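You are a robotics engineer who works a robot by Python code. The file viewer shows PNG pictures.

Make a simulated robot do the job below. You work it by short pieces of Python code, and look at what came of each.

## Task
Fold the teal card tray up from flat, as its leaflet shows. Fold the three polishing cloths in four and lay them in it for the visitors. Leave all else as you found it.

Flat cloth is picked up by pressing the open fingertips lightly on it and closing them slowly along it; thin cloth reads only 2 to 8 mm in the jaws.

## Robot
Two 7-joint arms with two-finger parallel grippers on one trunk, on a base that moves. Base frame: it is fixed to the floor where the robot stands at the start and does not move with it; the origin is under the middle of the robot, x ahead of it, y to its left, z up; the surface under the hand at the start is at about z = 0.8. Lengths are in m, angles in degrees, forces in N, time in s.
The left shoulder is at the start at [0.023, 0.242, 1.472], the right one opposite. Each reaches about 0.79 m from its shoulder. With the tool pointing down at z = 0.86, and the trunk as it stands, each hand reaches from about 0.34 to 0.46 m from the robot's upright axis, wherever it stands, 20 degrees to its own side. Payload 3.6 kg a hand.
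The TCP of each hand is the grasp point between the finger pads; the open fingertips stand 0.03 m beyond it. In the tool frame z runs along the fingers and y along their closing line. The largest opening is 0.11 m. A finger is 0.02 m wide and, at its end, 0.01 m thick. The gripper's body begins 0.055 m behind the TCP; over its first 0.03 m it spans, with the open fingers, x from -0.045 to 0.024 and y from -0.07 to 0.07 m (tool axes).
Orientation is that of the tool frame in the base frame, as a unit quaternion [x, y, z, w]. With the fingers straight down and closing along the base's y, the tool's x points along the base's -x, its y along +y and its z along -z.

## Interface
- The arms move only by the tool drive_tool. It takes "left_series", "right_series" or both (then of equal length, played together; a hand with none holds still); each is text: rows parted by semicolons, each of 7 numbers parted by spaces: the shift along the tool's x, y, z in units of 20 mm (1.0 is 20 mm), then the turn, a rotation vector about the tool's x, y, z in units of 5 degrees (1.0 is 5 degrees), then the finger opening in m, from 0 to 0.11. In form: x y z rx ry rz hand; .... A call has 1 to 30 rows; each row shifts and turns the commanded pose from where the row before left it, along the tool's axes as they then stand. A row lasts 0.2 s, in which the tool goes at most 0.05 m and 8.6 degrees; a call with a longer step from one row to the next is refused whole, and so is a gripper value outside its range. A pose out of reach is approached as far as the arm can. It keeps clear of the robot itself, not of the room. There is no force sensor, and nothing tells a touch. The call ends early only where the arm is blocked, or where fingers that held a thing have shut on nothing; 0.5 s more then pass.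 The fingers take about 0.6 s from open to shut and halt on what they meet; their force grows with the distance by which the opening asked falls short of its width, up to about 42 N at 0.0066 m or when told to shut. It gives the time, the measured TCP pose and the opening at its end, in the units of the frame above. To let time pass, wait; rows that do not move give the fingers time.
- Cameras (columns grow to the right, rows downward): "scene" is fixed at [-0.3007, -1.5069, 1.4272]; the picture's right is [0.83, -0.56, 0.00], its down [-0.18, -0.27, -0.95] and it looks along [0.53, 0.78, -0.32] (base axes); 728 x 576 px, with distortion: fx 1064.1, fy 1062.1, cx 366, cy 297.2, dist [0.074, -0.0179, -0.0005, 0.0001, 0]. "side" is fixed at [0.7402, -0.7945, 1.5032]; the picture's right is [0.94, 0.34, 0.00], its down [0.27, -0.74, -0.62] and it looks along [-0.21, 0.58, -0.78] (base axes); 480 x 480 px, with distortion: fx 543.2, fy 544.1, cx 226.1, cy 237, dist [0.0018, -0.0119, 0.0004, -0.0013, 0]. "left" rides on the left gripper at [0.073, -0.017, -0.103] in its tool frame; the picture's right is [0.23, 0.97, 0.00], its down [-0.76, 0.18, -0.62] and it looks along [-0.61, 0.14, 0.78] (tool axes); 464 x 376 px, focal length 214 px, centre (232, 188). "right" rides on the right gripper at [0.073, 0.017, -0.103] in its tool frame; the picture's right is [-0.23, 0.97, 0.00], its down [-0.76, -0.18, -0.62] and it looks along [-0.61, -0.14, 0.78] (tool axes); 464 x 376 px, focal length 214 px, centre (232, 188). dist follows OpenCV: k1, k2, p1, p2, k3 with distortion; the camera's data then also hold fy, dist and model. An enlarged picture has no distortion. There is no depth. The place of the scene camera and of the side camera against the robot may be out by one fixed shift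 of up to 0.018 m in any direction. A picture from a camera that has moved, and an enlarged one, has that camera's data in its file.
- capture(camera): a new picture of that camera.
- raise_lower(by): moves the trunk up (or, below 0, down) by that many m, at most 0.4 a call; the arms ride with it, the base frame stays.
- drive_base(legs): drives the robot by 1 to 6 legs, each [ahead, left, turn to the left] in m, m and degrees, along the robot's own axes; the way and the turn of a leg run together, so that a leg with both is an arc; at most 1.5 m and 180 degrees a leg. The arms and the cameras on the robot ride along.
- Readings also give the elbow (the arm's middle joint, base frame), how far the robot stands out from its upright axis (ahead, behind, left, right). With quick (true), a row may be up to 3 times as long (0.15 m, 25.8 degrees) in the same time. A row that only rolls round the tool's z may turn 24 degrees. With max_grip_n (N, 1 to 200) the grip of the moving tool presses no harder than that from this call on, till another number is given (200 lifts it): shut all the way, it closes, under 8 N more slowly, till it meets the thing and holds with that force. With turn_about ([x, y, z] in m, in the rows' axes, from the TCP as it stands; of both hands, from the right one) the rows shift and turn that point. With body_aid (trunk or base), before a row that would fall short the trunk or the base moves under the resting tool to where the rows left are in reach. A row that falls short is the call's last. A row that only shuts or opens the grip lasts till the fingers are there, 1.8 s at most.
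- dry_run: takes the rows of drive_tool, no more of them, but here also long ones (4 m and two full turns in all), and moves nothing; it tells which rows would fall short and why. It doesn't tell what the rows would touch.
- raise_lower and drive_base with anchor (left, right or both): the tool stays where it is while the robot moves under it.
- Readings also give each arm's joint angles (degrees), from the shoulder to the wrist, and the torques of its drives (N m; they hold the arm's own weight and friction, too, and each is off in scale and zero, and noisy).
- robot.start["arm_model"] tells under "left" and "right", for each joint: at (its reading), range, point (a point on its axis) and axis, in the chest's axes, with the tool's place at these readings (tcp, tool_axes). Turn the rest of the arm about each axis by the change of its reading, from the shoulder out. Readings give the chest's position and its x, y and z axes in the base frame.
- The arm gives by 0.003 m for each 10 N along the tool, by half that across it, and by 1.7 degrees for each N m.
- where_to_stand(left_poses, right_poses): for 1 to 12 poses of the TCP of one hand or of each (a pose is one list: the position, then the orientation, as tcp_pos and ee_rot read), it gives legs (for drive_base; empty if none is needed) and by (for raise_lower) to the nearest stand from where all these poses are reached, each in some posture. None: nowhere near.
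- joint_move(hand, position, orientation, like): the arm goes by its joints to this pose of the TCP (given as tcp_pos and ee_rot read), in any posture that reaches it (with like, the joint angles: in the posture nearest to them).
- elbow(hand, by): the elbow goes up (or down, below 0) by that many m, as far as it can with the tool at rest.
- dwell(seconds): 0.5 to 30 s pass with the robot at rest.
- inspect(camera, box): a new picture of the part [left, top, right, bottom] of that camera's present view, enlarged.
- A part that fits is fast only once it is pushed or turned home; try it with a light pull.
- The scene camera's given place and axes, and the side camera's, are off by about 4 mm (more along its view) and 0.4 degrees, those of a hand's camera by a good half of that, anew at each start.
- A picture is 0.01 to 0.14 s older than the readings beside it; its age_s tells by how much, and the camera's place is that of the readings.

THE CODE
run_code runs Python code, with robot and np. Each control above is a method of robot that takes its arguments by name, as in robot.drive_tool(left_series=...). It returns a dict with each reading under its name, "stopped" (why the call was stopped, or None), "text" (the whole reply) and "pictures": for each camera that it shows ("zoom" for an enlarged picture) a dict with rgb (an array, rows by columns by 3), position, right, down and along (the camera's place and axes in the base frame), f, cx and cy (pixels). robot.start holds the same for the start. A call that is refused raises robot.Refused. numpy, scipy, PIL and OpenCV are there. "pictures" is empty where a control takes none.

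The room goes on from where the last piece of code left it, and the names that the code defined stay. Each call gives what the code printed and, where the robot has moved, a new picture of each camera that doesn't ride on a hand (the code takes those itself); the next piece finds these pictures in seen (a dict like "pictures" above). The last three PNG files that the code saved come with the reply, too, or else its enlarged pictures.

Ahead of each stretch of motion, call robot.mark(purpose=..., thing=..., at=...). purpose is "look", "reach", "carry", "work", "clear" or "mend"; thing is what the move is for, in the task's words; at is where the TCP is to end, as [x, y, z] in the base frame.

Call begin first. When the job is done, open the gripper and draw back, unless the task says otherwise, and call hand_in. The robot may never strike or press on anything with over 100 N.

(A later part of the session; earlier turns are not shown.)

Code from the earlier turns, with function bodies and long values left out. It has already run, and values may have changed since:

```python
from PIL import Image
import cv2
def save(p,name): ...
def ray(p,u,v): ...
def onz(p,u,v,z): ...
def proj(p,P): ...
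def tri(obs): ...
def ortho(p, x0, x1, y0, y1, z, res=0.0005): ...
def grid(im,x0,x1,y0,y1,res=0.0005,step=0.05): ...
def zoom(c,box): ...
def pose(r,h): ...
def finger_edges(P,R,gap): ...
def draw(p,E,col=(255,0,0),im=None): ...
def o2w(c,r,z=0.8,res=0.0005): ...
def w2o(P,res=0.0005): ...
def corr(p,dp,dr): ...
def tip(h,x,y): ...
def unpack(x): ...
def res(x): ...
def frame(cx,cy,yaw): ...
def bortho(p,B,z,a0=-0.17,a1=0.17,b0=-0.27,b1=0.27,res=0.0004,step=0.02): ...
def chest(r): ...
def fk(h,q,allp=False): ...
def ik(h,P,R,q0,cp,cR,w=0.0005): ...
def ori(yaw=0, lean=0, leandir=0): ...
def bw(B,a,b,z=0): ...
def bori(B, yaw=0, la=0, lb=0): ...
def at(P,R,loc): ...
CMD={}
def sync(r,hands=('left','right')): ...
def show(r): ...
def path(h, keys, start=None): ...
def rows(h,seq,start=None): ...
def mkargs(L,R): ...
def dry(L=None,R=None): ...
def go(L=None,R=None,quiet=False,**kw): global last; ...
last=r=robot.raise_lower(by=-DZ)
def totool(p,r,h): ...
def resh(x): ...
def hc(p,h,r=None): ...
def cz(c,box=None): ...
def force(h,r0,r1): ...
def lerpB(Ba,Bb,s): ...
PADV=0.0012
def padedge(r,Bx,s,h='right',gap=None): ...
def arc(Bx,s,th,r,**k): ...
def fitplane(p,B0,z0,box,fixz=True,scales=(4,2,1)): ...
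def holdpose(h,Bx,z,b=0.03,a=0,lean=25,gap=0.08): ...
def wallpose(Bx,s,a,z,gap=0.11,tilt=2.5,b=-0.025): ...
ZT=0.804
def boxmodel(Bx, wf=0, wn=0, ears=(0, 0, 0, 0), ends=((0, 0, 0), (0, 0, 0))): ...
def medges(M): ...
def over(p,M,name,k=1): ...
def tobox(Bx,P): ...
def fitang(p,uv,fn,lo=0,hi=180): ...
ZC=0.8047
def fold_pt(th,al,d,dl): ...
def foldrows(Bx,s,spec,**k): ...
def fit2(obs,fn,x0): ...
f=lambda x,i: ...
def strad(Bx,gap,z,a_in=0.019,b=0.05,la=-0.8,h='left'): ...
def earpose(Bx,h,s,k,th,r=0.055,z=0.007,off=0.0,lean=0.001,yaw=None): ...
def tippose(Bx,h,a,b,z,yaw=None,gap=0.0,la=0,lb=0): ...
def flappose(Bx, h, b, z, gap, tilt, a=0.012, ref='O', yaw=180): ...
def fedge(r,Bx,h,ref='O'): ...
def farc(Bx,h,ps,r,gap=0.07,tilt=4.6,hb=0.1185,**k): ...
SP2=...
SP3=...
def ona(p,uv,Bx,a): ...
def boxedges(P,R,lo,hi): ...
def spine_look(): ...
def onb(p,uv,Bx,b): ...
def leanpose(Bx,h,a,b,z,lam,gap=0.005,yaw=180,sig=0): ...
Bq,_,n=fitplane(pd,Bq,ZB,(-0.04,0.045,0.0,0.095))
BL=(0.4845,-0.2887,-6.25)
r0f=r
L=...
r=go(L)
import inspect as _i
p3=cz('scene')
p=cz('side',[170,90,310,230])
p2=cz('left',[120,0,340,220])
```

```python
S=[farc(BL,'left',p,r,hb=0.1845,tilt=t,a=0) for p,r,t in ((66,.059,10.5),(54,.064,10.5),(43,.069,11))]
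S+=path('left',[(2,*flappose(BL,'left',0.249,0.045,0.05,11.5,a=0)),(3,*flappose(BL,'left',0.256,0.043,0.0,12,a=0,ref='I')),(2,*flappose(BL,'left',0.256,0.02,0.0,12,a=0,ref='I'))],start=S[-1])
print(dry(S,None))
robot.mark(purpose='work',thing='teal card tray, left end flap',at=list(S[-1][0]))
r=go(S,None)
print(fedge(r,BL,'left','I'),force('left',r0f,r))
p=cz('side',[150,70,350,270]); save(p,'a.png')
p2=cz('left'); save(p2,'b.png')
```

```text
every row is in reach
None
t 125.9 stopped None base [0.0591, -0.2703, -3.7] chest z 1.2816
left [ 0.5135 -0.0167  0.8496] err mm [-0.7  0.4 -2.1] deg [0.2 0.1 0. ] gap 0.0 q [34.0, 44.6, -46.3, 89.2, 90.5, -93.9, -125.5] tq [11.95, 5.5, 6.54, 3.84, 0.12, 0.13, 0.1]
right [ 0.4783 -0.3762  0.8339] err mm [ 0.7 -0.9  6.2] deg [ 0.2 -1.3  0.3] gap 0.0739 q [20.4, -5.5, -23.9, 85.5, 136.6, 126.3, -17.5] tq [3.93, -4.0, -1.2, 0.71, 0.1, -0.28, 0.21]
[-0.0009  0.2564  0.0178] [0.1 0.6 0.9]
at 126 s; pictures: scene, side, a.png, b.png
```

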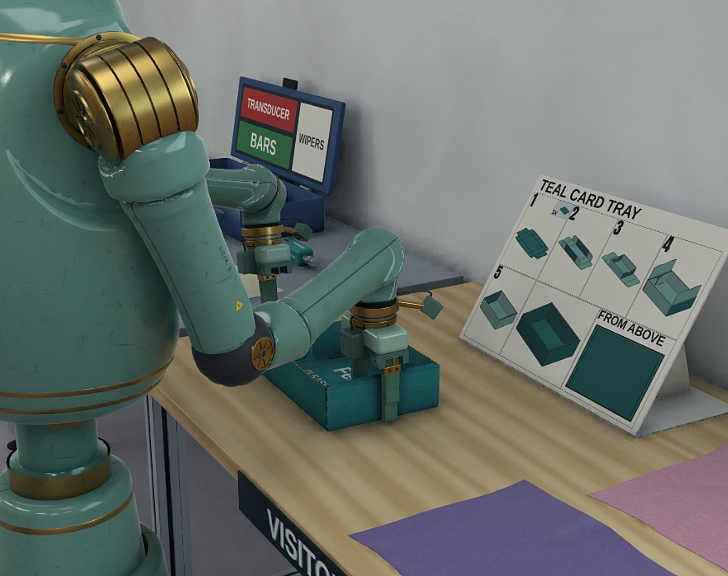

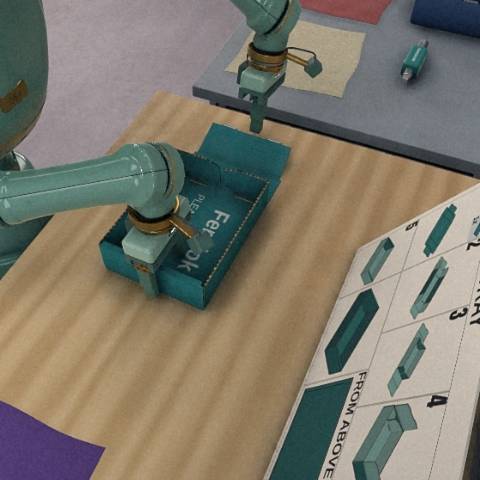

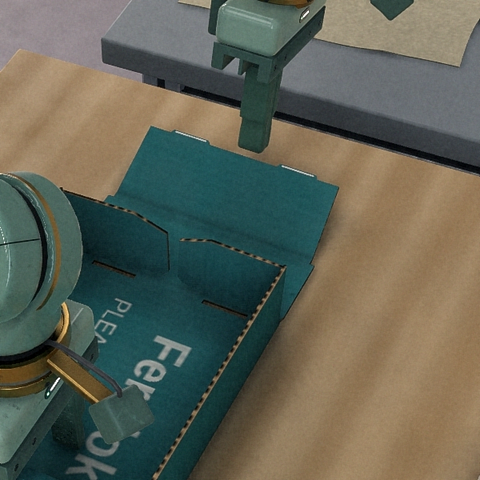

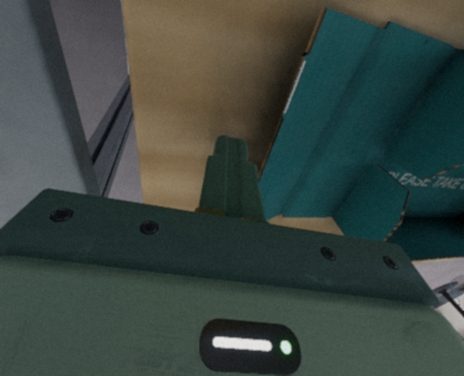

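```python
p=cz('side',[150,70,350,270])
m=boxmodel(Bq,90,90,(87,87,87,87),((0,15,15),(90,90,90)))
over(p,{k:m[k] for k in('outL','inL','far','near')},'a.png',2)
m=boxmodel(BL,90,90,(87,87,87,87),((0,15,15),(90,90,90)))
over(cz('left'),{k:m[k] for k in('outL','inL','far','near')},'b.png',2)
```

```text
at 126 s; pictures: a.png, b.png
```

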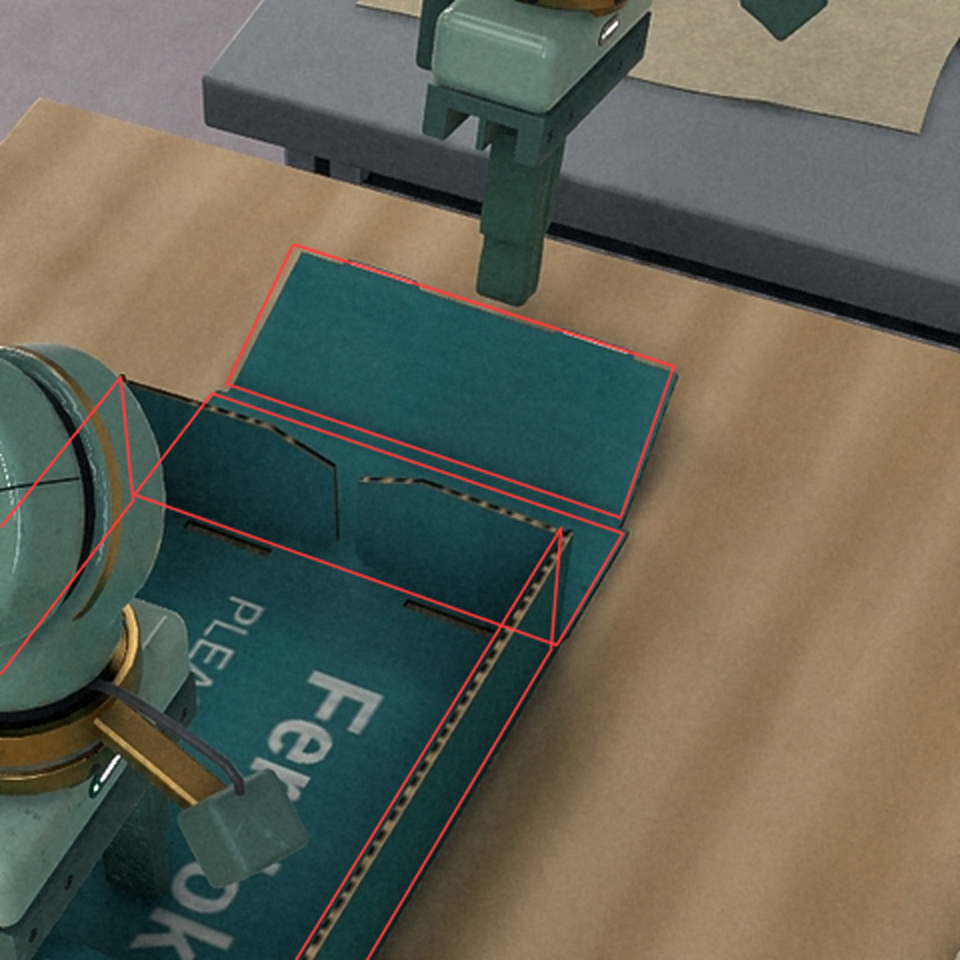

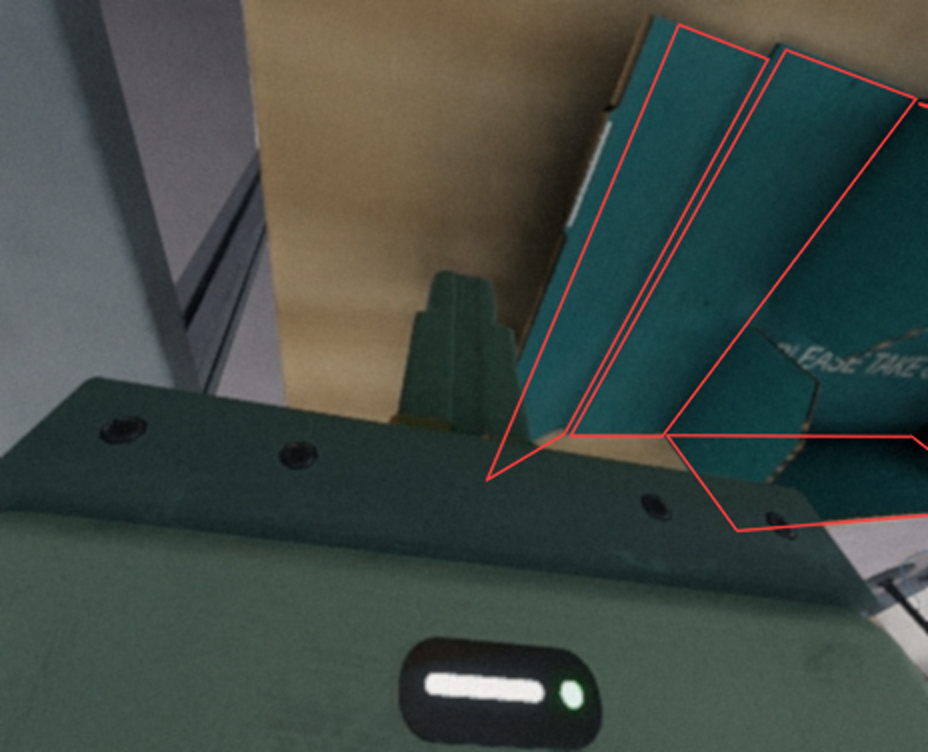

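```python
S=[flappose(BL,'left',b,z+0.001,g,t,a=0,ref='I') for b,z,t,g in SP2[:10]]
print(dry(S,None))
robot.mark(purpose='work',thing='teal card tray, left end flap',at=list(S[-1][0]))
r=go(S,None)
print(fedge(r,BL,'left','I'),force('left',r0f,r))
p=cz('side',[150,70,350,270]); save(p,'a.png')
p2=cz('left'); save(p2,'b.png')
```

```text
every row is in reach
None
t 128.4 stopped None base [0.0592, -0.2703, -3.7] chest z 1.282
left [ 0.5014 -0.1219  0.8996] err mm [-1.3  0.9 -0.9] deg [ 0.  -0.2  0. ] gap 0.0499 q [31.8, 39.6, -41.0, 94.1, 103.7, -88.4, -127.3] tq [11.39, 3.22, 5.32, 3.77, 0.44, 0.33, 0.04]
right [ 0.4784 -0.3761  0.8339] err mm [ 0.8 -0.8  6.2] deg [ 0.  -1.4  0.3] gap 0.0738 q [20.4, -5.6, -23.8, 85.4, 136.6, 126.0, -17.4] tq [3.68, -3.41, -1.17, 0.77, 0.18, -0.15, 0.19]
[-0.0013  0.1208  0.091 ] [ 0.1 -2.6 -1.6]
at 128 s; pictures: scene, side, a.png, b.png
```

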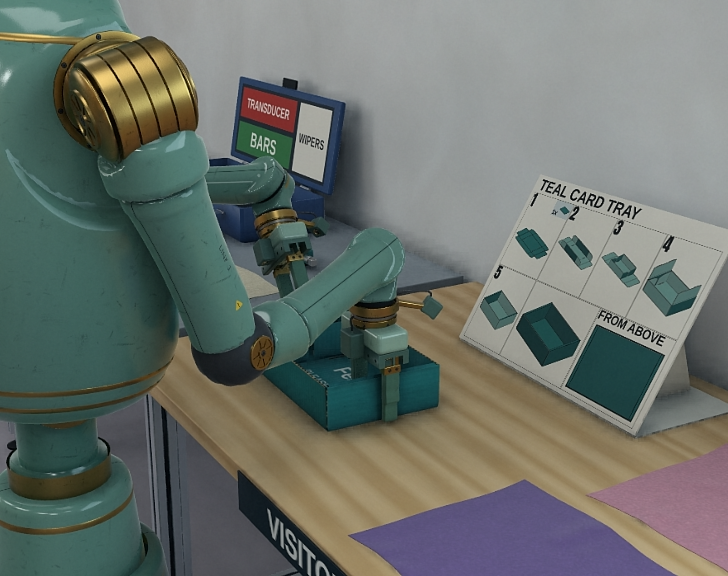

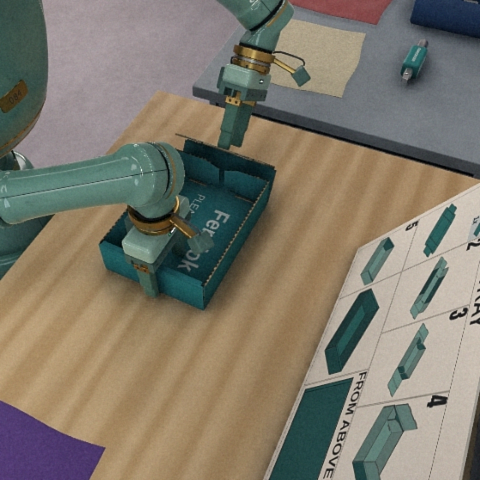

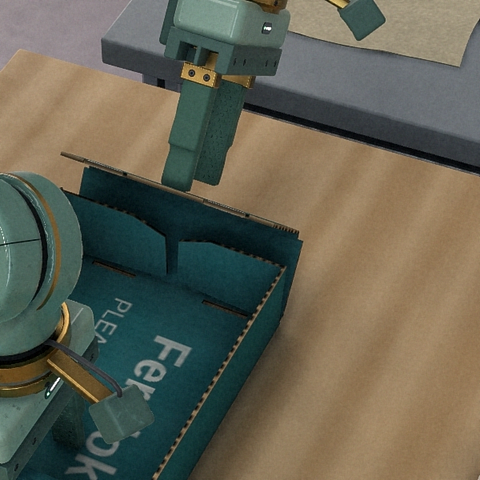

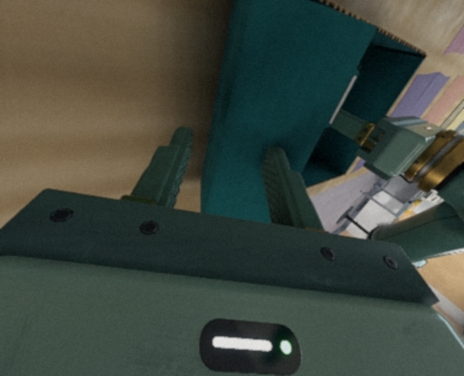

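```python
S=[flappose(BL,'left',b,z+0.0005,g,t,a=0,ref='I') for b,z,t,g in [(0.101,0.092,35,.05),(0.086,0.089,34,.05),(0.0735,0.084,32,.05)]]
print(dry(S,None))
r=go(S,None)
print(fedge(r,BL,'left','I'),fedge(r,BL,'left','O'),force('left',r0f,r))
p=cz('side',[150,70,350,270]); save(p,'a.png')
p2=cz('left'); save(p2,'b.png')
save(cz('right'),'c.png')
```

```text
every row is in reach
None
t 129.4 stopped None base [0.0591, -0.2703, -3.7] chest z 1.282
left [ 0.4966 -0.1682  0.8949] err mm [-1.   1.1 -0.6] deg [ 0.  -0.3  0.1] gap 0.0498 q [34.2, 34.3, -45.7, 95.5, 96.1, -88.5, -119.3] tq [11.58, 1.5, 4.87, 4.02, 0.39, 0.4, 0.08]
right [ 0.4784 -0.3761  0.8339] err mm [ 0.8 -0.8  6.2] deg [ 0.  -1.4  0.3] gap 0.0738 q [20.4, -5.6, -23.8, 85.4, 136.6, 126.0, -17.4] tq [3.79, -3.62, -1.44, 0.93, 0.25, -0.17, 0.19]
[-0.0009  0.0746  0.0839] [-0.0009  0.1274  0.0509] [ 0.6 -4.8 -3.3]
at 129 s; pictures: scene, side, a.png, b.png, c.png
```

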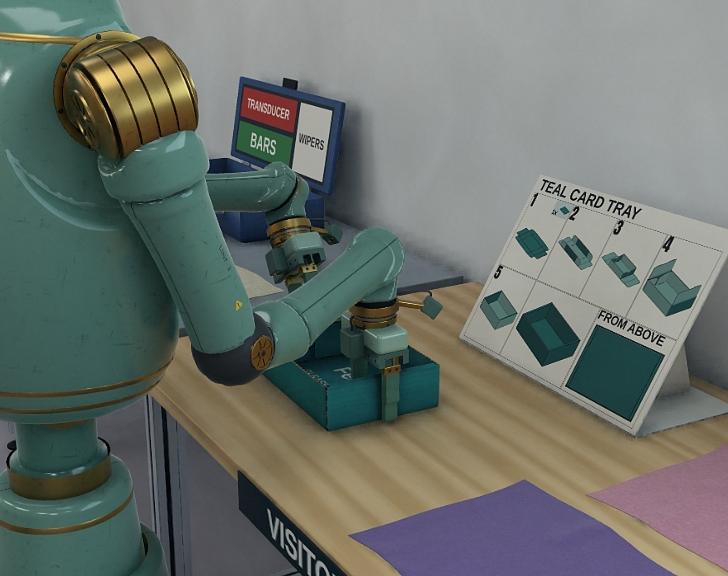

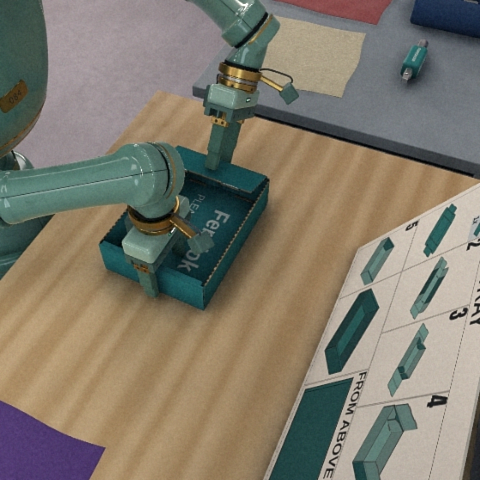

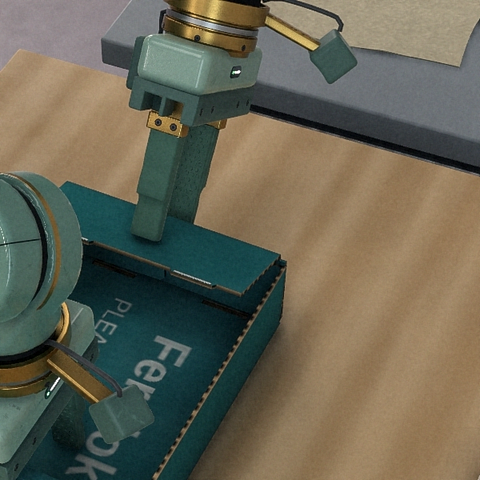

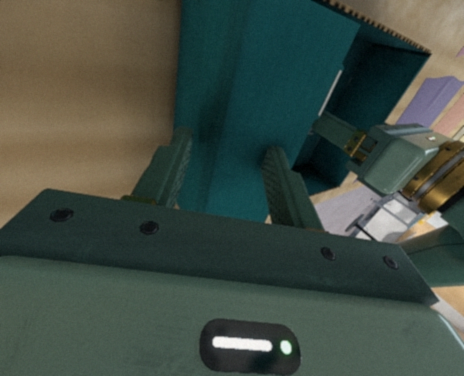

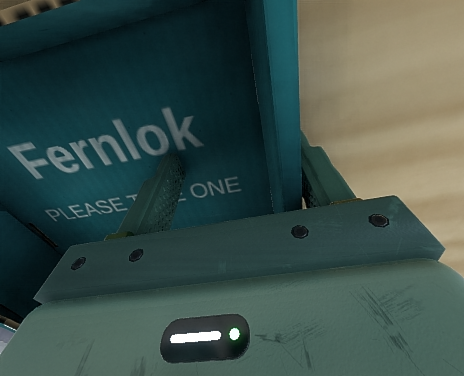

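```python
S=[flappose(BL,'left',b,z+0.0005,g,t,a=0,ref='O') for b,z,t,g in SP3[:4]]
print(dry(S,None))
r=go(S,None)
print(fedge(r,BL,'left','Ip'),fedge(r,BL,'left','O'),force('left',r0f,r))
p=cz('side',[150,90,330,270]); save(p,'a.png')
p2=cz('left'); save(p2,'b.png')
```

```text
every row is in reach
None
t 130.6 stopped None base [0.0591, -0.2703, -3.7] chest z 1.282
left [ 0.4948 -0.1893  0.877 ] err mm [-0.5  0.5 -0.8] deg [-0.3 -0.4  0.1] gap 0.0469 q [45.7, 25.2, -63.0, 93.7, 84.5, -109.0, -91.0] tq [12.26, 0.88, 5.82, 3.64, -0.06, -0.04, 0.05]
right [ 0.4784 -0.3761  0.8339] err mm [ 0.8 -0.8  6.2] deg [ 0.2 -1.4  0.3] gap 0.0739 q [20.4, -5.6, -23.8, 85.4, 136.6, 126.0, -17.4] tq [3.73, -3.24, -1.31, 1.0, 0.15, -0.04, 0.17]
[-0.0003  0.0731  0.0442] [-0.0004  0.1223  0.0406] [ 1.7 -2.  -1.8]
at 131 s; pictures: scene, side, a.png, b.png
```

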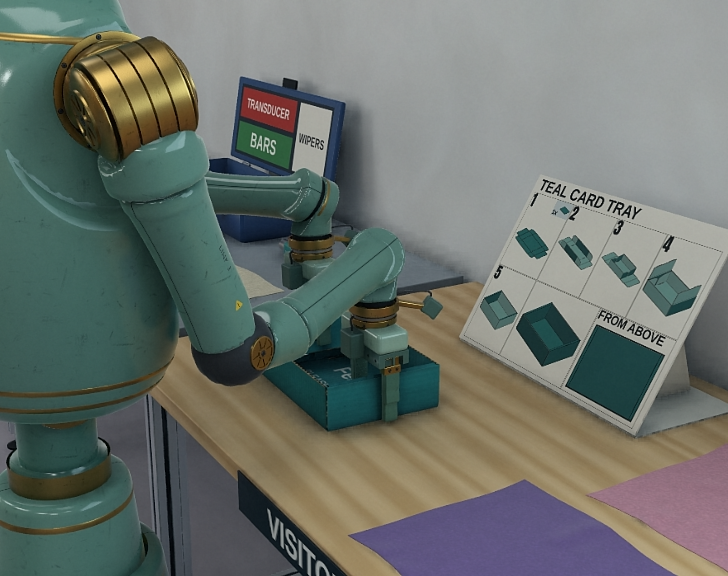

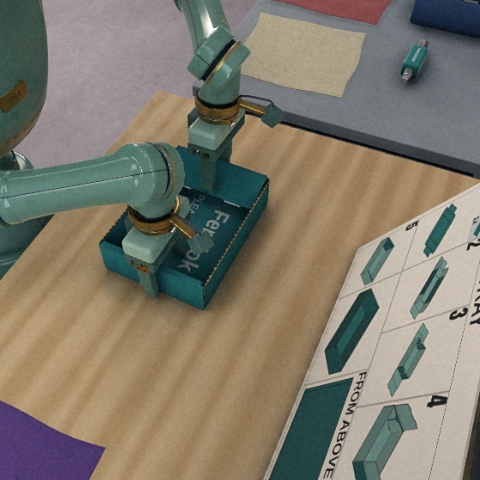

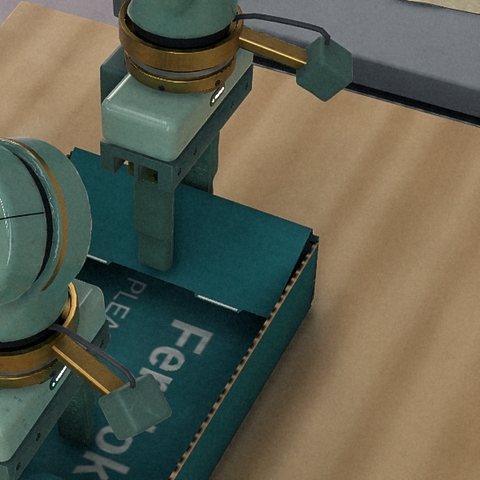

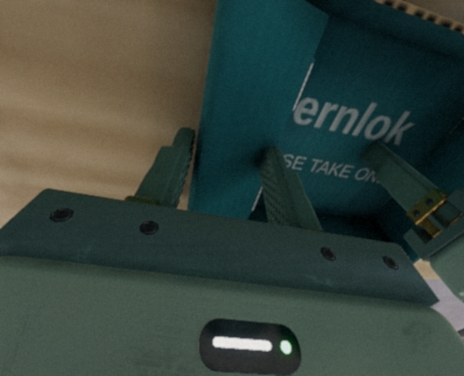

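```python
def tl(B,h,atip,b,z,gap,lam,sig):
    k=1 if h=='left' else -1
    R=bori(B,180,-lam,-k*sig); yo=np.sign(R.apply([0,1,0])@frame(*B)[2])*k
    return at(bw(B,atip,k*b,ZC+z),R,[0,yo*(gap/2+PADV),0.03]),R,gap
rows=[(0.002,0.122,0.036,0.043,6,0),(0.006,0.122,0.031,0.037,13,0),(0.011,0.122,0.029,0.031,20,0.5),(0.016,0.1225,0.029,0.026,27,1.5),(0.02,0.123,0.030,0.022,33,3),(0.0235,0.1238,0.031,0.019,38,5)]
S=[tl(BL,'left',*x) for x in rows]
for s in S: print(tobox(BL,s[0])+[0,0,ZT-ZC])
print(dry(S,None))
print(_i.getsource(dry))
```

```text
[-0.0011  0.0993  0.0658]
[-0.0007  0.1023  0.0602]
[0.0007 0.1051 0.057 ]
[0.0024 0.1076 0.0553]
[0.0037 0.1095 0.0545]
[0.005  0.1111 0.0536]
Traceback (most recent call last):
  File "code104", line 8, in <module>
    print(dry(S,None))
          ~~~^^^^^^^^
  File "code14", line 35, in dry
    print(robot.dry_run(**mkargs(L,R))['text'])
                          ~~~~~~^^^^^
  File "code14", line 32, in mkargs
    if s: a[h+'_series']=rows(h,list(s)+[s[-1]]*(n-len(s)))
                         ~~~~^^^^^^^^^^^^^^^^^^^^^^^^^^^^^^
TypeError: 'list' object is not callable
at 131 s; pictures: none, as the robot has not moved
```

```python
def rows(h,seq,start=None):
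    P,R,_=start or CMD[h];out=[]
    for Pn,Rn,g in seq:
        d=R.inv().apply(Pn-P)/0.02;w=np.degrees((R.inv()*Rn).as_rotvec())/5
        out.append(' '.join('%.4f'%v for v in np.r_[d,w])+' %.4f'%min(max(g,0),0.11));P,R=Pn,Rn
    return '; '.join(out)
t=robot.dry_run(**mkargs(S,None))['text']; print(t)
if 'every row' in t:
    robot.mark(purpose='work',thing='teal card tray, left inner wall',at=list(S[-1][0]))
    r=go(S,None)
    print(fedge(r,BL,'left','Ip'),fedge(r,BL,'left','O'),force('left',r0f,r))
    p=cz('side',[150,90,330,270]); save(p,'a.png')
    p2=cz('left'); save(p2,'b.png')
```

```text
every row is in reach
t 132.6 stopped None base [0.0591, -0.2703, -3.7] chest z 1.2822
left [ 0.4979 -0.1786  0.8594] err mm [-3.7  0.2  1.1] deg [-0.9 -0.2 -0.5] gap 0.0166 q [34.6, 30.7, -72.6, 107.5, 28.1, -92.1, -82.6] tq [9.34, -0.79, 3.91, 2.9, -0.59, -0.69, -0.22]
right [ 0.4791 -0.376   0.8338] err mm [ 1.5 -0.7  6.1] deg [ 0.1 -1.6  0.1] gap 0.074 q [20.4, -5.8, -23.7, 85.2, 136.6, 125.6, -17.2] tq [2.79, -3.34, -1.18, 0.68, 0.14, 0.18, 0.03]
[0.0199 0.103  0.0305] [0.02   0.1219 0.0319] [ 0.5  0.1 -0.3]
at 133 s; pictures: scene, side, a.png, b.png
```

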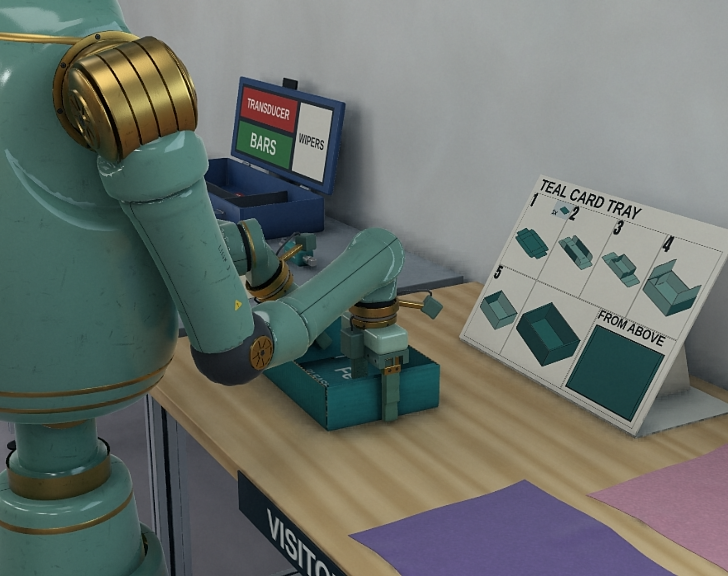

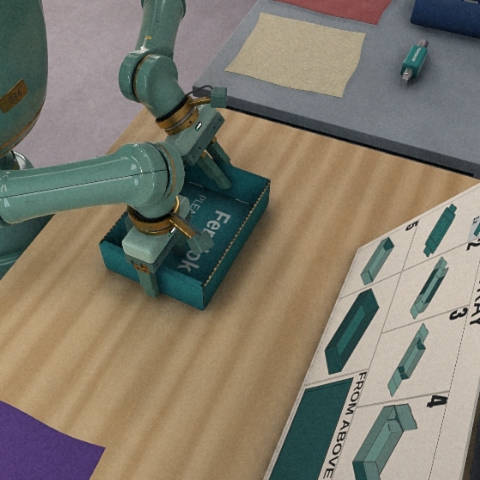

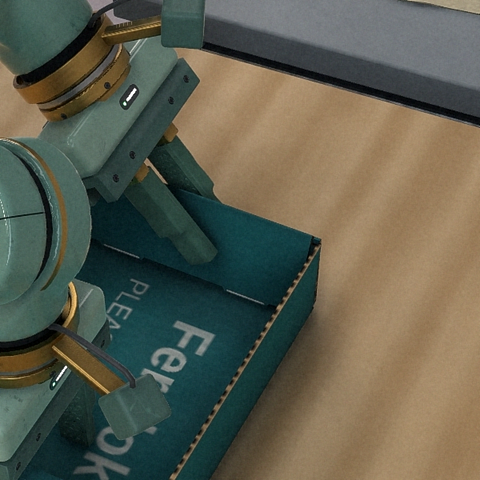

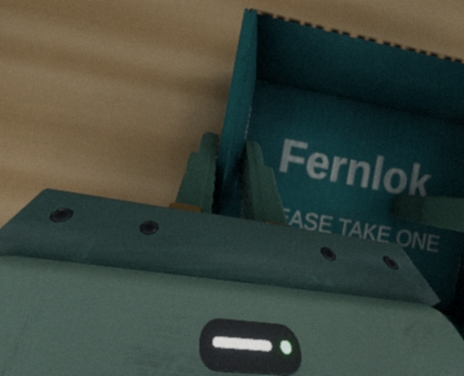

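```python
S=[leanpose(BL,'left',0.004,b,z,38,g,sig=5) for b,z,g in((0.1125,0.051,0.005),(0.114,0.049,0.005),(0.115,0.047,0.005),(0.115,0.044,0.005),(0.115,0.039,0.005),(0.115,0.034,0.005),(0.115,0.029,0.005),(0.115,0.026,0.005))]
robot.mark(purpose='work',thing='teal card tray, left inner wall tabs',at=list(S[-1][0]))
r=go(S,None,max_grip_n=12)
print(fedge(r,BL,'left','Ip'),fedge(r,BL,'left','O'),force('left',r0f,r))
p=cz('side',[170,130,290,250]); save(p,'a.png')
p2=cz('left',[150,0,350,200]); save(p2,'b.png')
```

```text
t 134.7 stopped stopped in row 8 (left hand): the arm was blocked; the commanded pose is now the measured one base [0.0592, -0.2703, -3.7] chest z 1.2815
left [ 0.5001 -0.176   0.8474] err mm [-0.9 -1.2 16.7] deg [-0.8  2.6  0.3] gap 0.0121 q [34.7, 30.3, -72.2, 105.3, 30.5, -91.2, -83.5] tq [9.25, 1.25, 3.9, 3.62, -0.61, -0.24, -0.12]
right [ 0.481  -0.3763  0.8346] err mm [ 3.4 -1.   6.9] deg [ 0.4 -2.  -0.1] gap 0.0746 q [20.2, -5.8, -23.4, 85.8, 136.7, 125.5, -17.2] tq [8.78, -4.52, -0.64, 4.81, -0.03, 0.21, 0.06]
t: 134.7
left_tcp_pos: [0.5001, -0.176, 0.8474]
left_ee_rot: [0.95, -0.061, 0.306, -0.016]
left_finger_gap: 0.0121
left_joint angles: [34.7, 30.3, -72.2, 105.3, 30.5, -91.2, -83.5]
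left_joint torques: [9.25, 1.25, 3.9, 3.62, -0.61, -0.24, -0.12]
left_elbow: [0.2821, 0.0921, 1.0398]
right_tcp_pos: [0.481, -0.3763, 0.8346]
right_ee_rot: [0.998, -0.056, 0.017, -0.004]
right_finger_gap: 0.0746
right_joint angles: [20.2, -5.8, -23.4, 85.8, 136.7, 125.5, -17.2]
right_joint torques: [8.78, -4.52, -0.64, 4.81, -0.03, 0.21, 0.06]
right_elbow: [0.206, -0.479, 0.9901]
left joints allow a turn about the tool's z of: [140.0, -160.0]
trunk travel left (down, up): [-0.396, 0.367]
robot x, y, heading: [0.0592, -0.2703, -3.7]
stands out: [0.52, 0.3, 0.44, 0.3]
chest position: [0.0878, -0.2718, 1.2815]
chest axes: [[0.9952, -0.0624, -0.0755], [0.0626, 0.998, 0.0], [0.0753, -0.0047, 0.9971]]
stopped in row 8 (left hand): the arm was blocked; the commanded pose is now the measured one
[0.0207 0.1082 0.0178] [0.0206 0.1227 0.0188] [ 0.6 -0.4 -0.6]
at 135 s; pictures: scene, side, a.png, b.png
```

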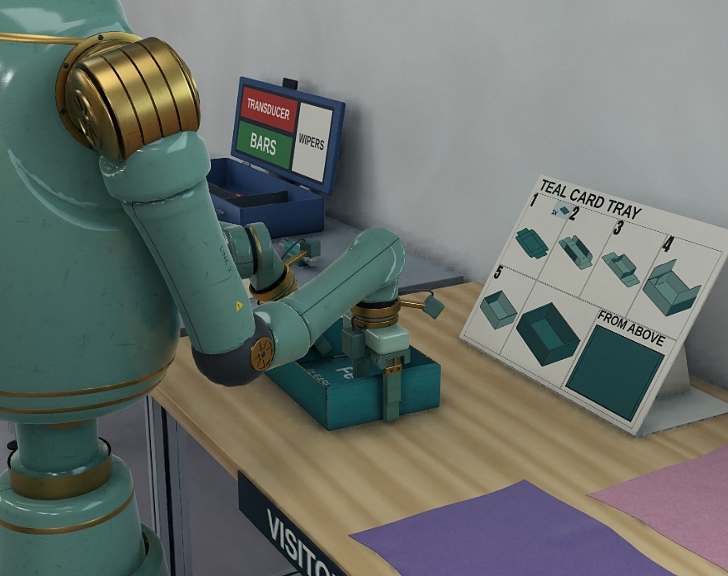

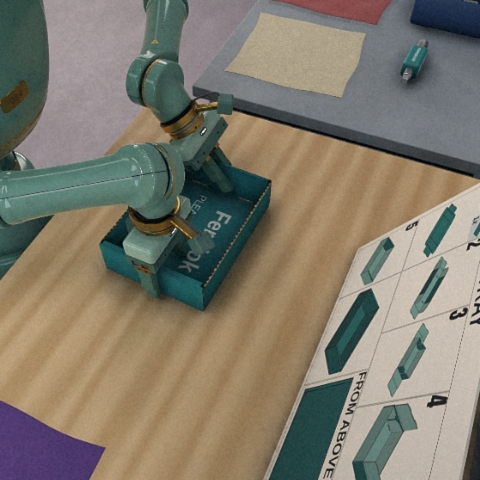

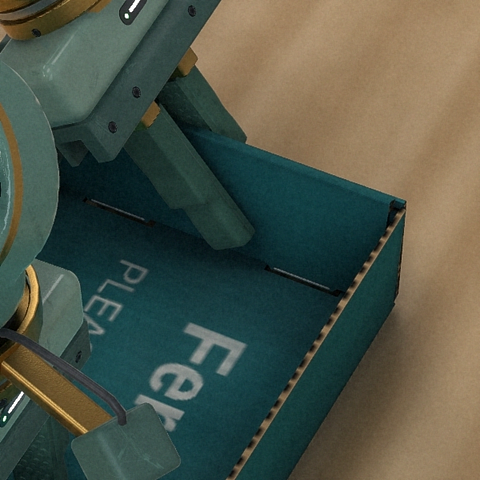

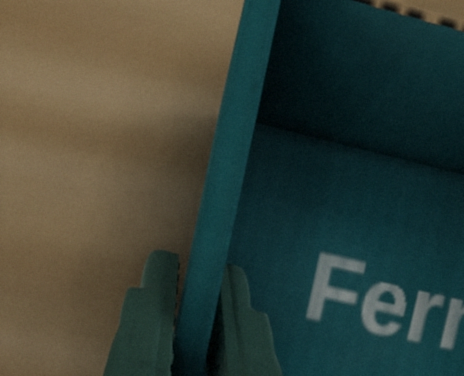

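```python
sync(r)
p=cz('side',[186,172,266,222]); save(p,'a.png')
p=cz('side',[225,165,285,225]); save(p,'b.png')
p2=cz('left',[200,0,300,80]); save(p2,'c.png')
```

```text
at 135 s; pictures: a.png, b.png, c.png
```

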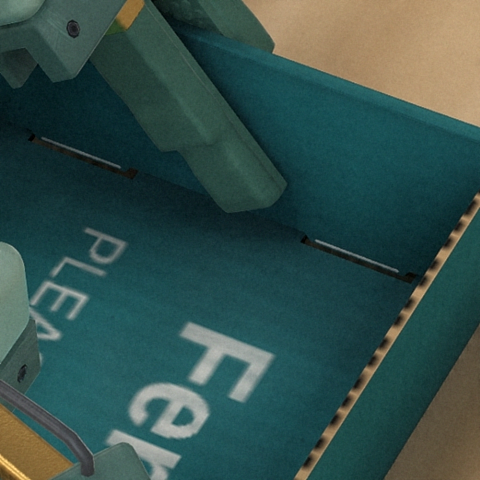

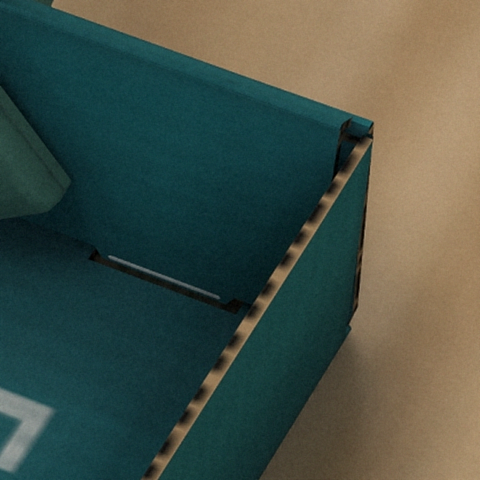

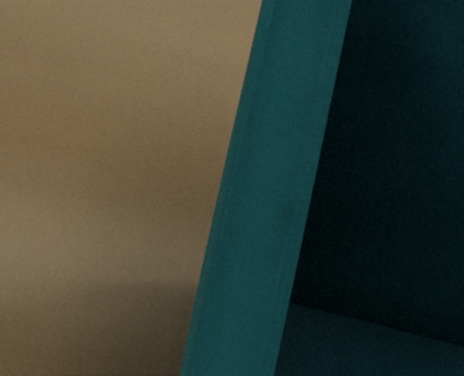

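```python
pa=cz('side',[225,165,285,225])
S=[leanpose(BL,'left',0.004,b,z,lam,g,sig=5) for b,z,g,lam in((0.1135,0.046,0.016,36.5),(0.111,0.050,0.022,37),(0.109,0.053,0.026,37))]
robot.mark(purpose='work',thing='teal card tray, check left inner wall holds',at=list(S[-1][0]))
r=go(S,None)
p=cz('side',[186,172,266,222]); save(p,'a.png')
p=cz('side',[225,165,285,225]); save(p,'b.png')
p2=cz('left',[150,0,350,200]); save(p2,'c.png')
```

```text
t 135.7 stopped None base [0.0591, -0.2703, -3.7] chest z 1.2819
left [ 0.5005 -0.1809  0.8563] err mm [ 0.2 -0.1 -1.4] deg [ 0.3 -0.5  0. ] gap 0.0263 q [34.6, 29.3, -72.4, 106.2, 28.8, -94.2, -82.5] tq [10.93, 0.73, 5.84, 3.99, -0.88, -0.53, 0.1]
right [ 0.4809 -0.3759  0.8343] err mm [-0.1  0.4 -0.3] deg [0.  0.1 0.1] gap 0.0746 q [20.2, -5.8, -23.5, 85.7, 136.6, 125.4, -17.1] tq [8.38, -3.53, 0.34, 5.1, -0.26, -0.04, 0.06]
at 136 s; pictures: scene, side, a.png, b.png, c.png
```

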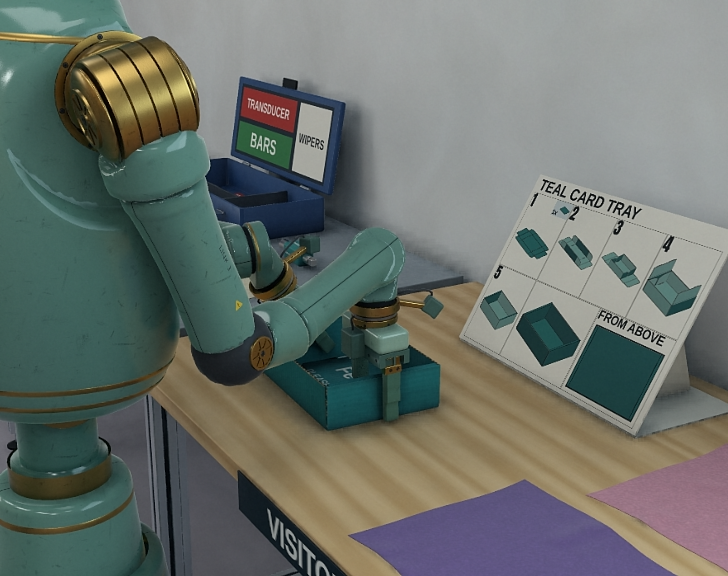

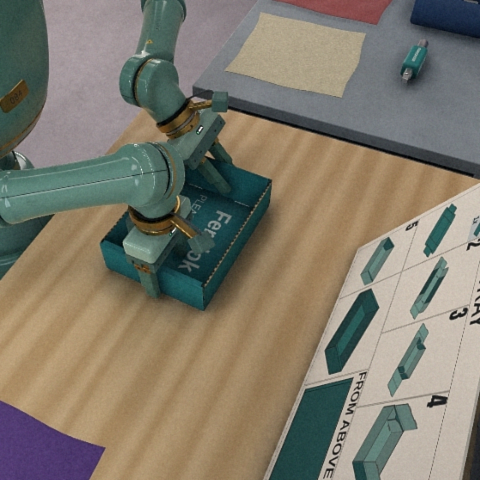

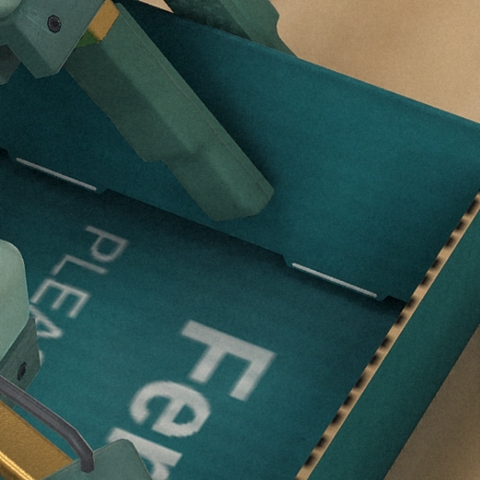

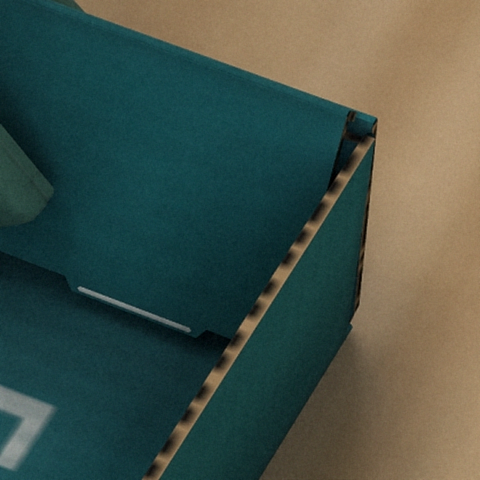

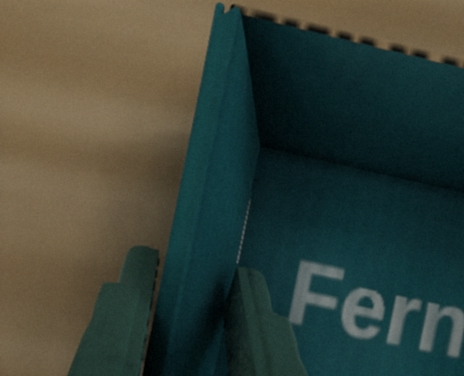

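```python
pb=cz('side',[225,165,285,225])
def crop(p,x0,y0,x1,y1,k,gain=2.0):
    im=p['rgb'][y0:y1,x0:x1].astype(float); im=np.clip(255*(im/255)**0.6*gain*0.7,0,255).astype(np.uint8)
    return cv2.resize(im,None,fx=k,fy=k,interpolation=cv2.INTER_CUBIC)
Image.fromarray(np.vstack([crop(pa,50,230,270,350,4),crop(pb,50,230,270,350,4)])).save('a.png')
Image.fromarray(np.hstack([crop(pa,290,80,400,200,4),crop(pb,290,80,400,200,4)])).save('b.png')
P0=bw(Bq,0.045,0.110,ZC)
for d in ((0.001,0,0),(0,0.001,0),(0,0,0.001)):
    print(d,np.array(proj(pa,bw(Bq,0.045+d[0],0.110+d[1],ZC+d[2])))-np.array(proj(pa,P0)))
print(proj(pa,P0))
P0=bw(Bq,0.085,0.115,ZC+0.0625)
for d in ((0.001,0,0),(0,0.001,0),(0,0,0.001)):
    print(d,np.array(proj(pa,bw(Bq,0.085+d[0],0.115+d[1],ZC+0.0625+d[2])))-np.array(proj(pa,P0)))
save(cz('right',[0,150,120,300]),'c.png')
```

```text
(0.001, 0, 0) [[4.1411 1.482 ]]
(0, 0.001, 0) [[ 1.9267 -3.0405]]
(0, 0, 0.001) [[ 0.1014 -3.0842]]
[[136.3126 271.0781]]
(0.001, 0, 0) [[4.4648 1.5286]]
(0, 0.001, 0) [[ 1.9295 -3.1363]]
(0, 0, 0.001) [[ 0.2776 -3.4203]]
at 136 s; pictures: a.png, b.png, c.png
```

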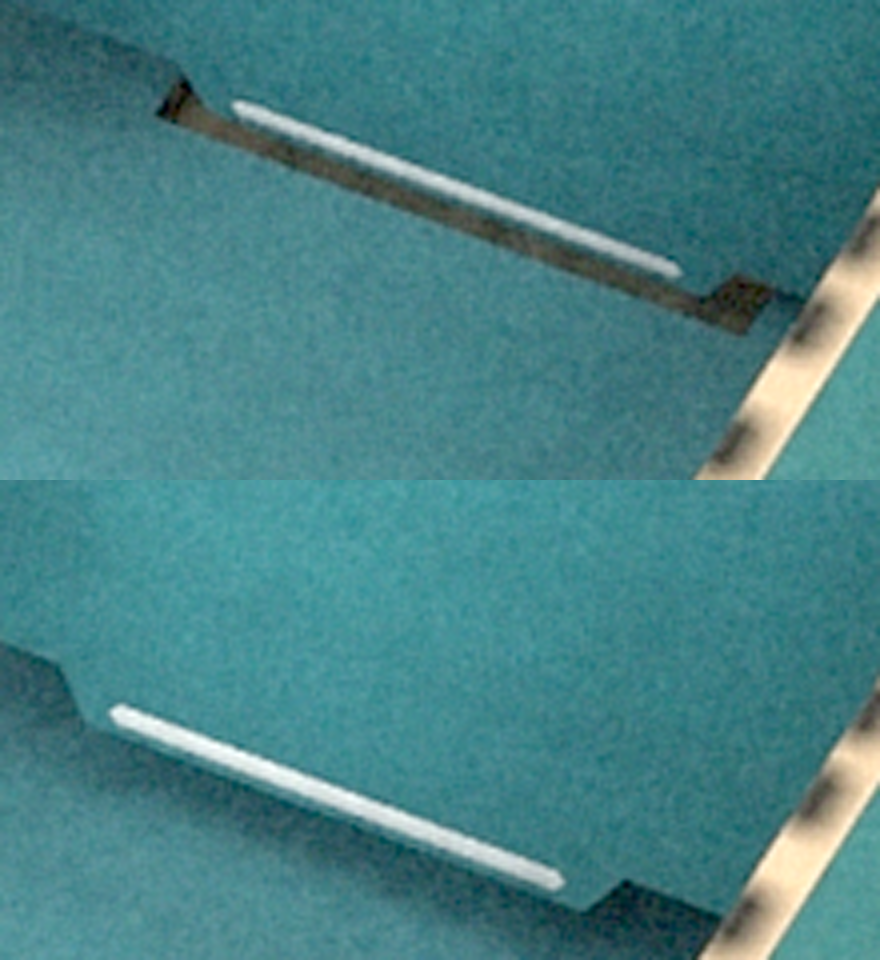

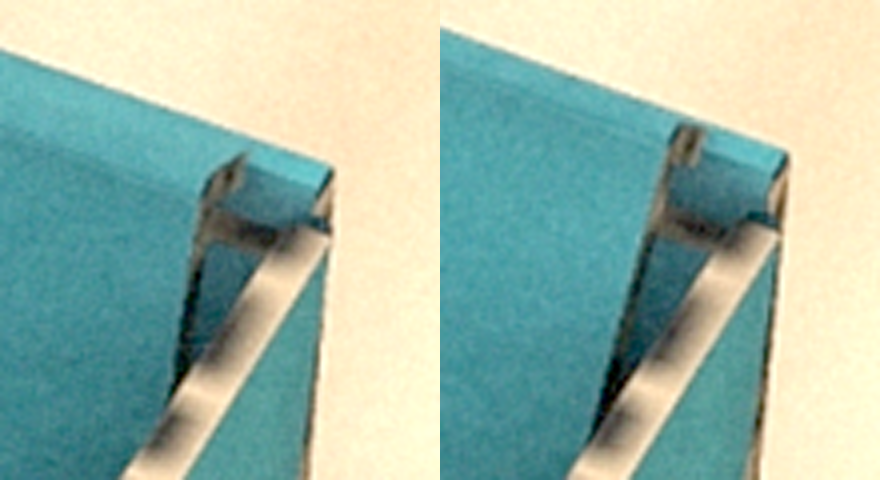

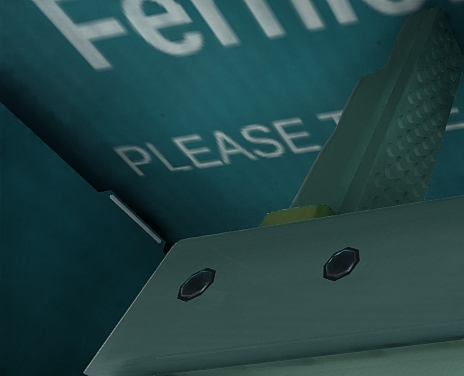

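```python
S=[leanpose(BL,'left',0.006,b,z,38,g,sig=5) for b,z,g in((0.111,0.051,0.005),(0.113,0.0495,0.005),(0.114,0.048,0.005),(0.114,0.047,0.005),(0.114,0.046,0.005),(0.114,0.043,0.005),(0.114,0.039,0.005),(0.114,0.035,0.005))]
robot.mark(purpose='mend',thing='teal card tray, left inner wall tabs',at=list(S[-1][0]))
r=go(S,None,max_grip_n=7)
print(fedge(r,BL,'left','Ip'),fedge(r,BL,'left','O'),force('left',r0f,r))
pc=cz('side',[225,165,285,225])
Image.fromarray(np.vstack([crop(pa,50,230,270,350,4),crop(pc,50,230,270,350,4)])).save('a.png')
Image.fromarray(np.hstack([crop(pa,290,80,400,200,4),crop(pc,290,80,400,200,4)])).save('b.png')
```

```text
t 137.7 stopped None base [0.0591, -0.2703, -3.7] chest z 1.2823
left [ 0.5027 -0.1762  0.8479] err mm [-0.2 -0.2  8.2] deg [0.7 0.9 0.1] gap 0.016 q [34.8, 29.6, -72.8, 104.4, 28.6, -92.0, -83.4] tq [1.86, 3.54, 0.17, -1.17, 0.77, 0.37, -0.01]
right [ 0.4801 -0.3759  0.8344] err mm [-0.9  0.4 -0.2] deg [0. 0. 0.] gap 0.0746 q [20.2, -6.0, -23.4, 85.4, 136.6, 125.1, -16.9] tq [8.53, -3.68, -0.28, 5.35, 0.03, 0.33, -0.01]
[0.0239 0.107  0.0185] [0.0239 0.1253 0.0203] [  4.   -0.6 -18.6]
at 138 s; pictures: scene, side, a.png, b.png
```

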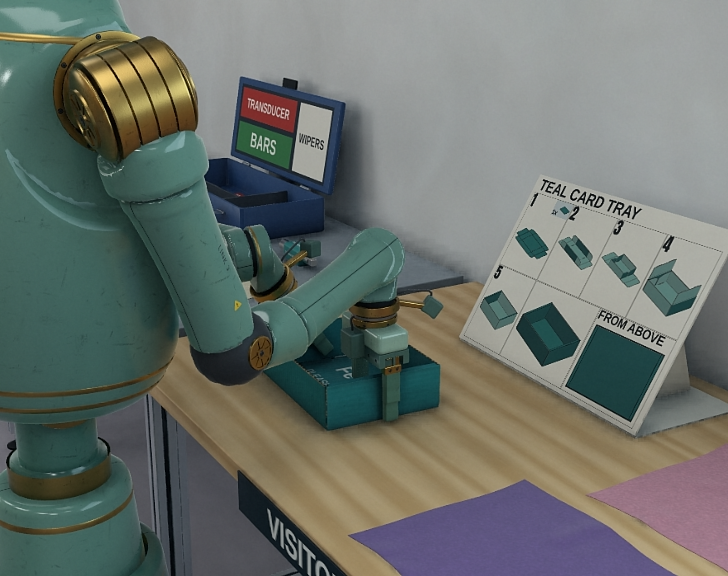

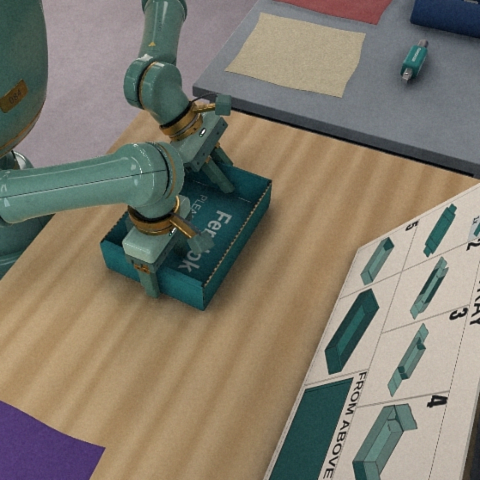

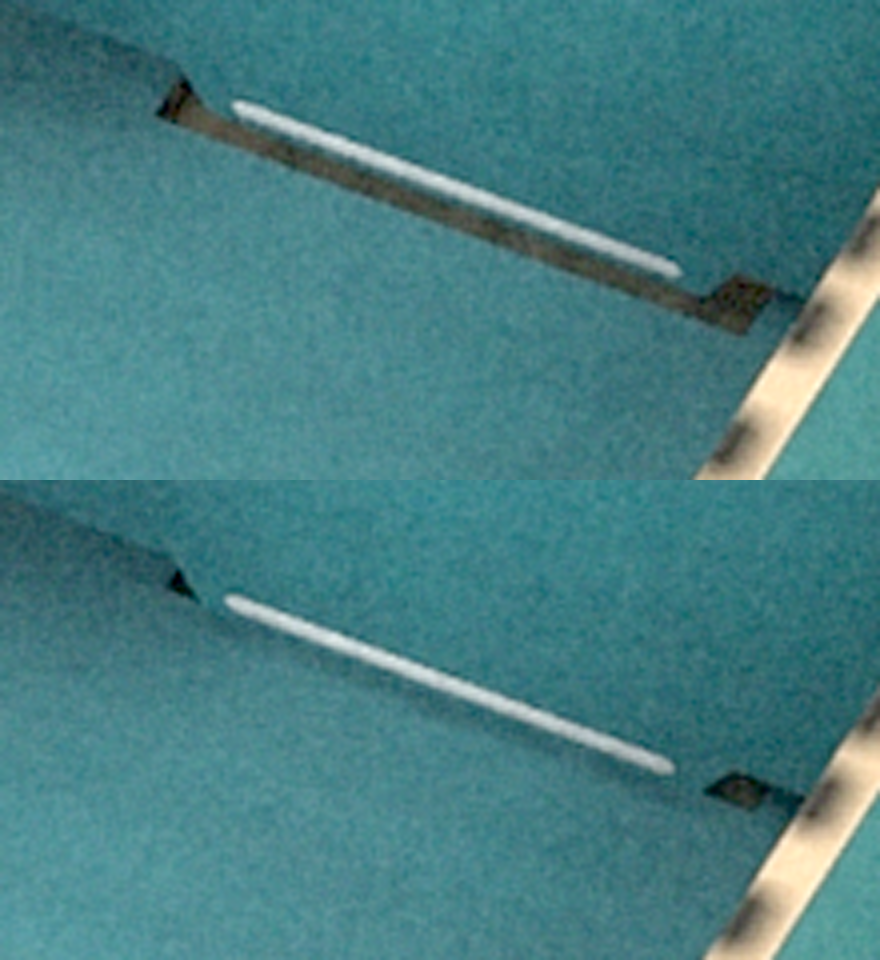

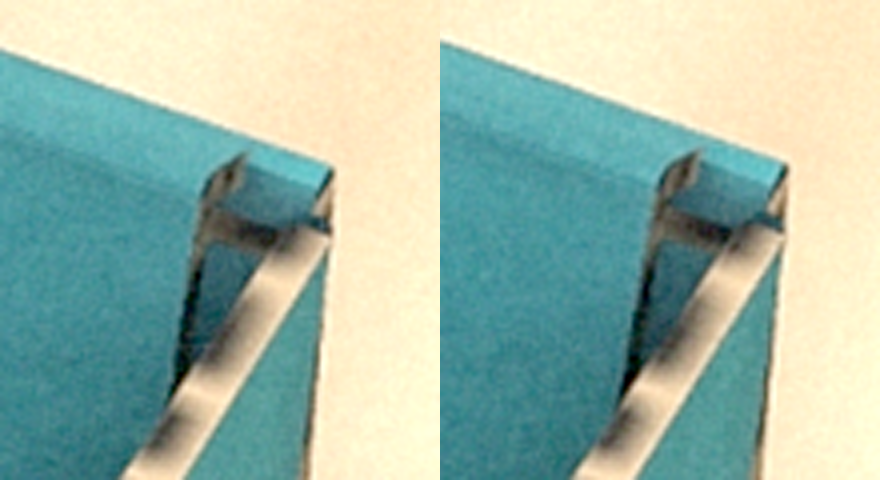

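```python
S=[leanpose(BL,'left',0.006,0.114,z,38,0.005,sig=5) for z in (0.035,0.035,0.034,0.033)]
r=go(S,None,max_grip_n=11)
print(fedge(r,BL,'left','Ip'),fedge(r,BL,'left','O'),force('left',r0f,r))
pd=cz('side',[225,165,285,225])
Image.fromarray(np.vstack([crop(pa,50,230,270,350,4),crop(pd,50,230,270,350,4)])).save('a.png')
Image.fromarray(np.hstack([crop(pa,290,80,400,200,4),crop(pd,290,80,400,200,4)])).save('b.png')
save(cz('right',[10,195,70,255]),'c.png')
```

```text
t 139.2 stopped None base [0.0591, -0.2703, -3.7] chest z 1.2822
left [ 0.5027 -0.1757  0.8474] err mm [-0.2  0.3  9.7] deg [0.9 1.3 0.3] gap 0.0146 q [34.8, 29.4, -72.6, 104.2, 28.9, -92.2, -83.4] tq [0.57, 1.9, -1.78, -2.18, 1.17, 0.94, -0.16]
right [ 0.4797 -0.3759  0.8344] err mm [-1.3  0.4 -0.2] deg [-0.1  0.  -0. ] gap 0.0746 q [20.2, -5.9, -23.4, 85.4, 136.6, 125.2, -17.0] tq [8.64, -4.18, 0.03, 5.27, 0.01, 0.11, 0.08]
[0.0237 0.1083 0.0179] [0.0237 0.1252 0.0196] [  6.6  -3.7 -24.8]
at 139 s; pictures: scene, side, a.png, b.png, c.png
```

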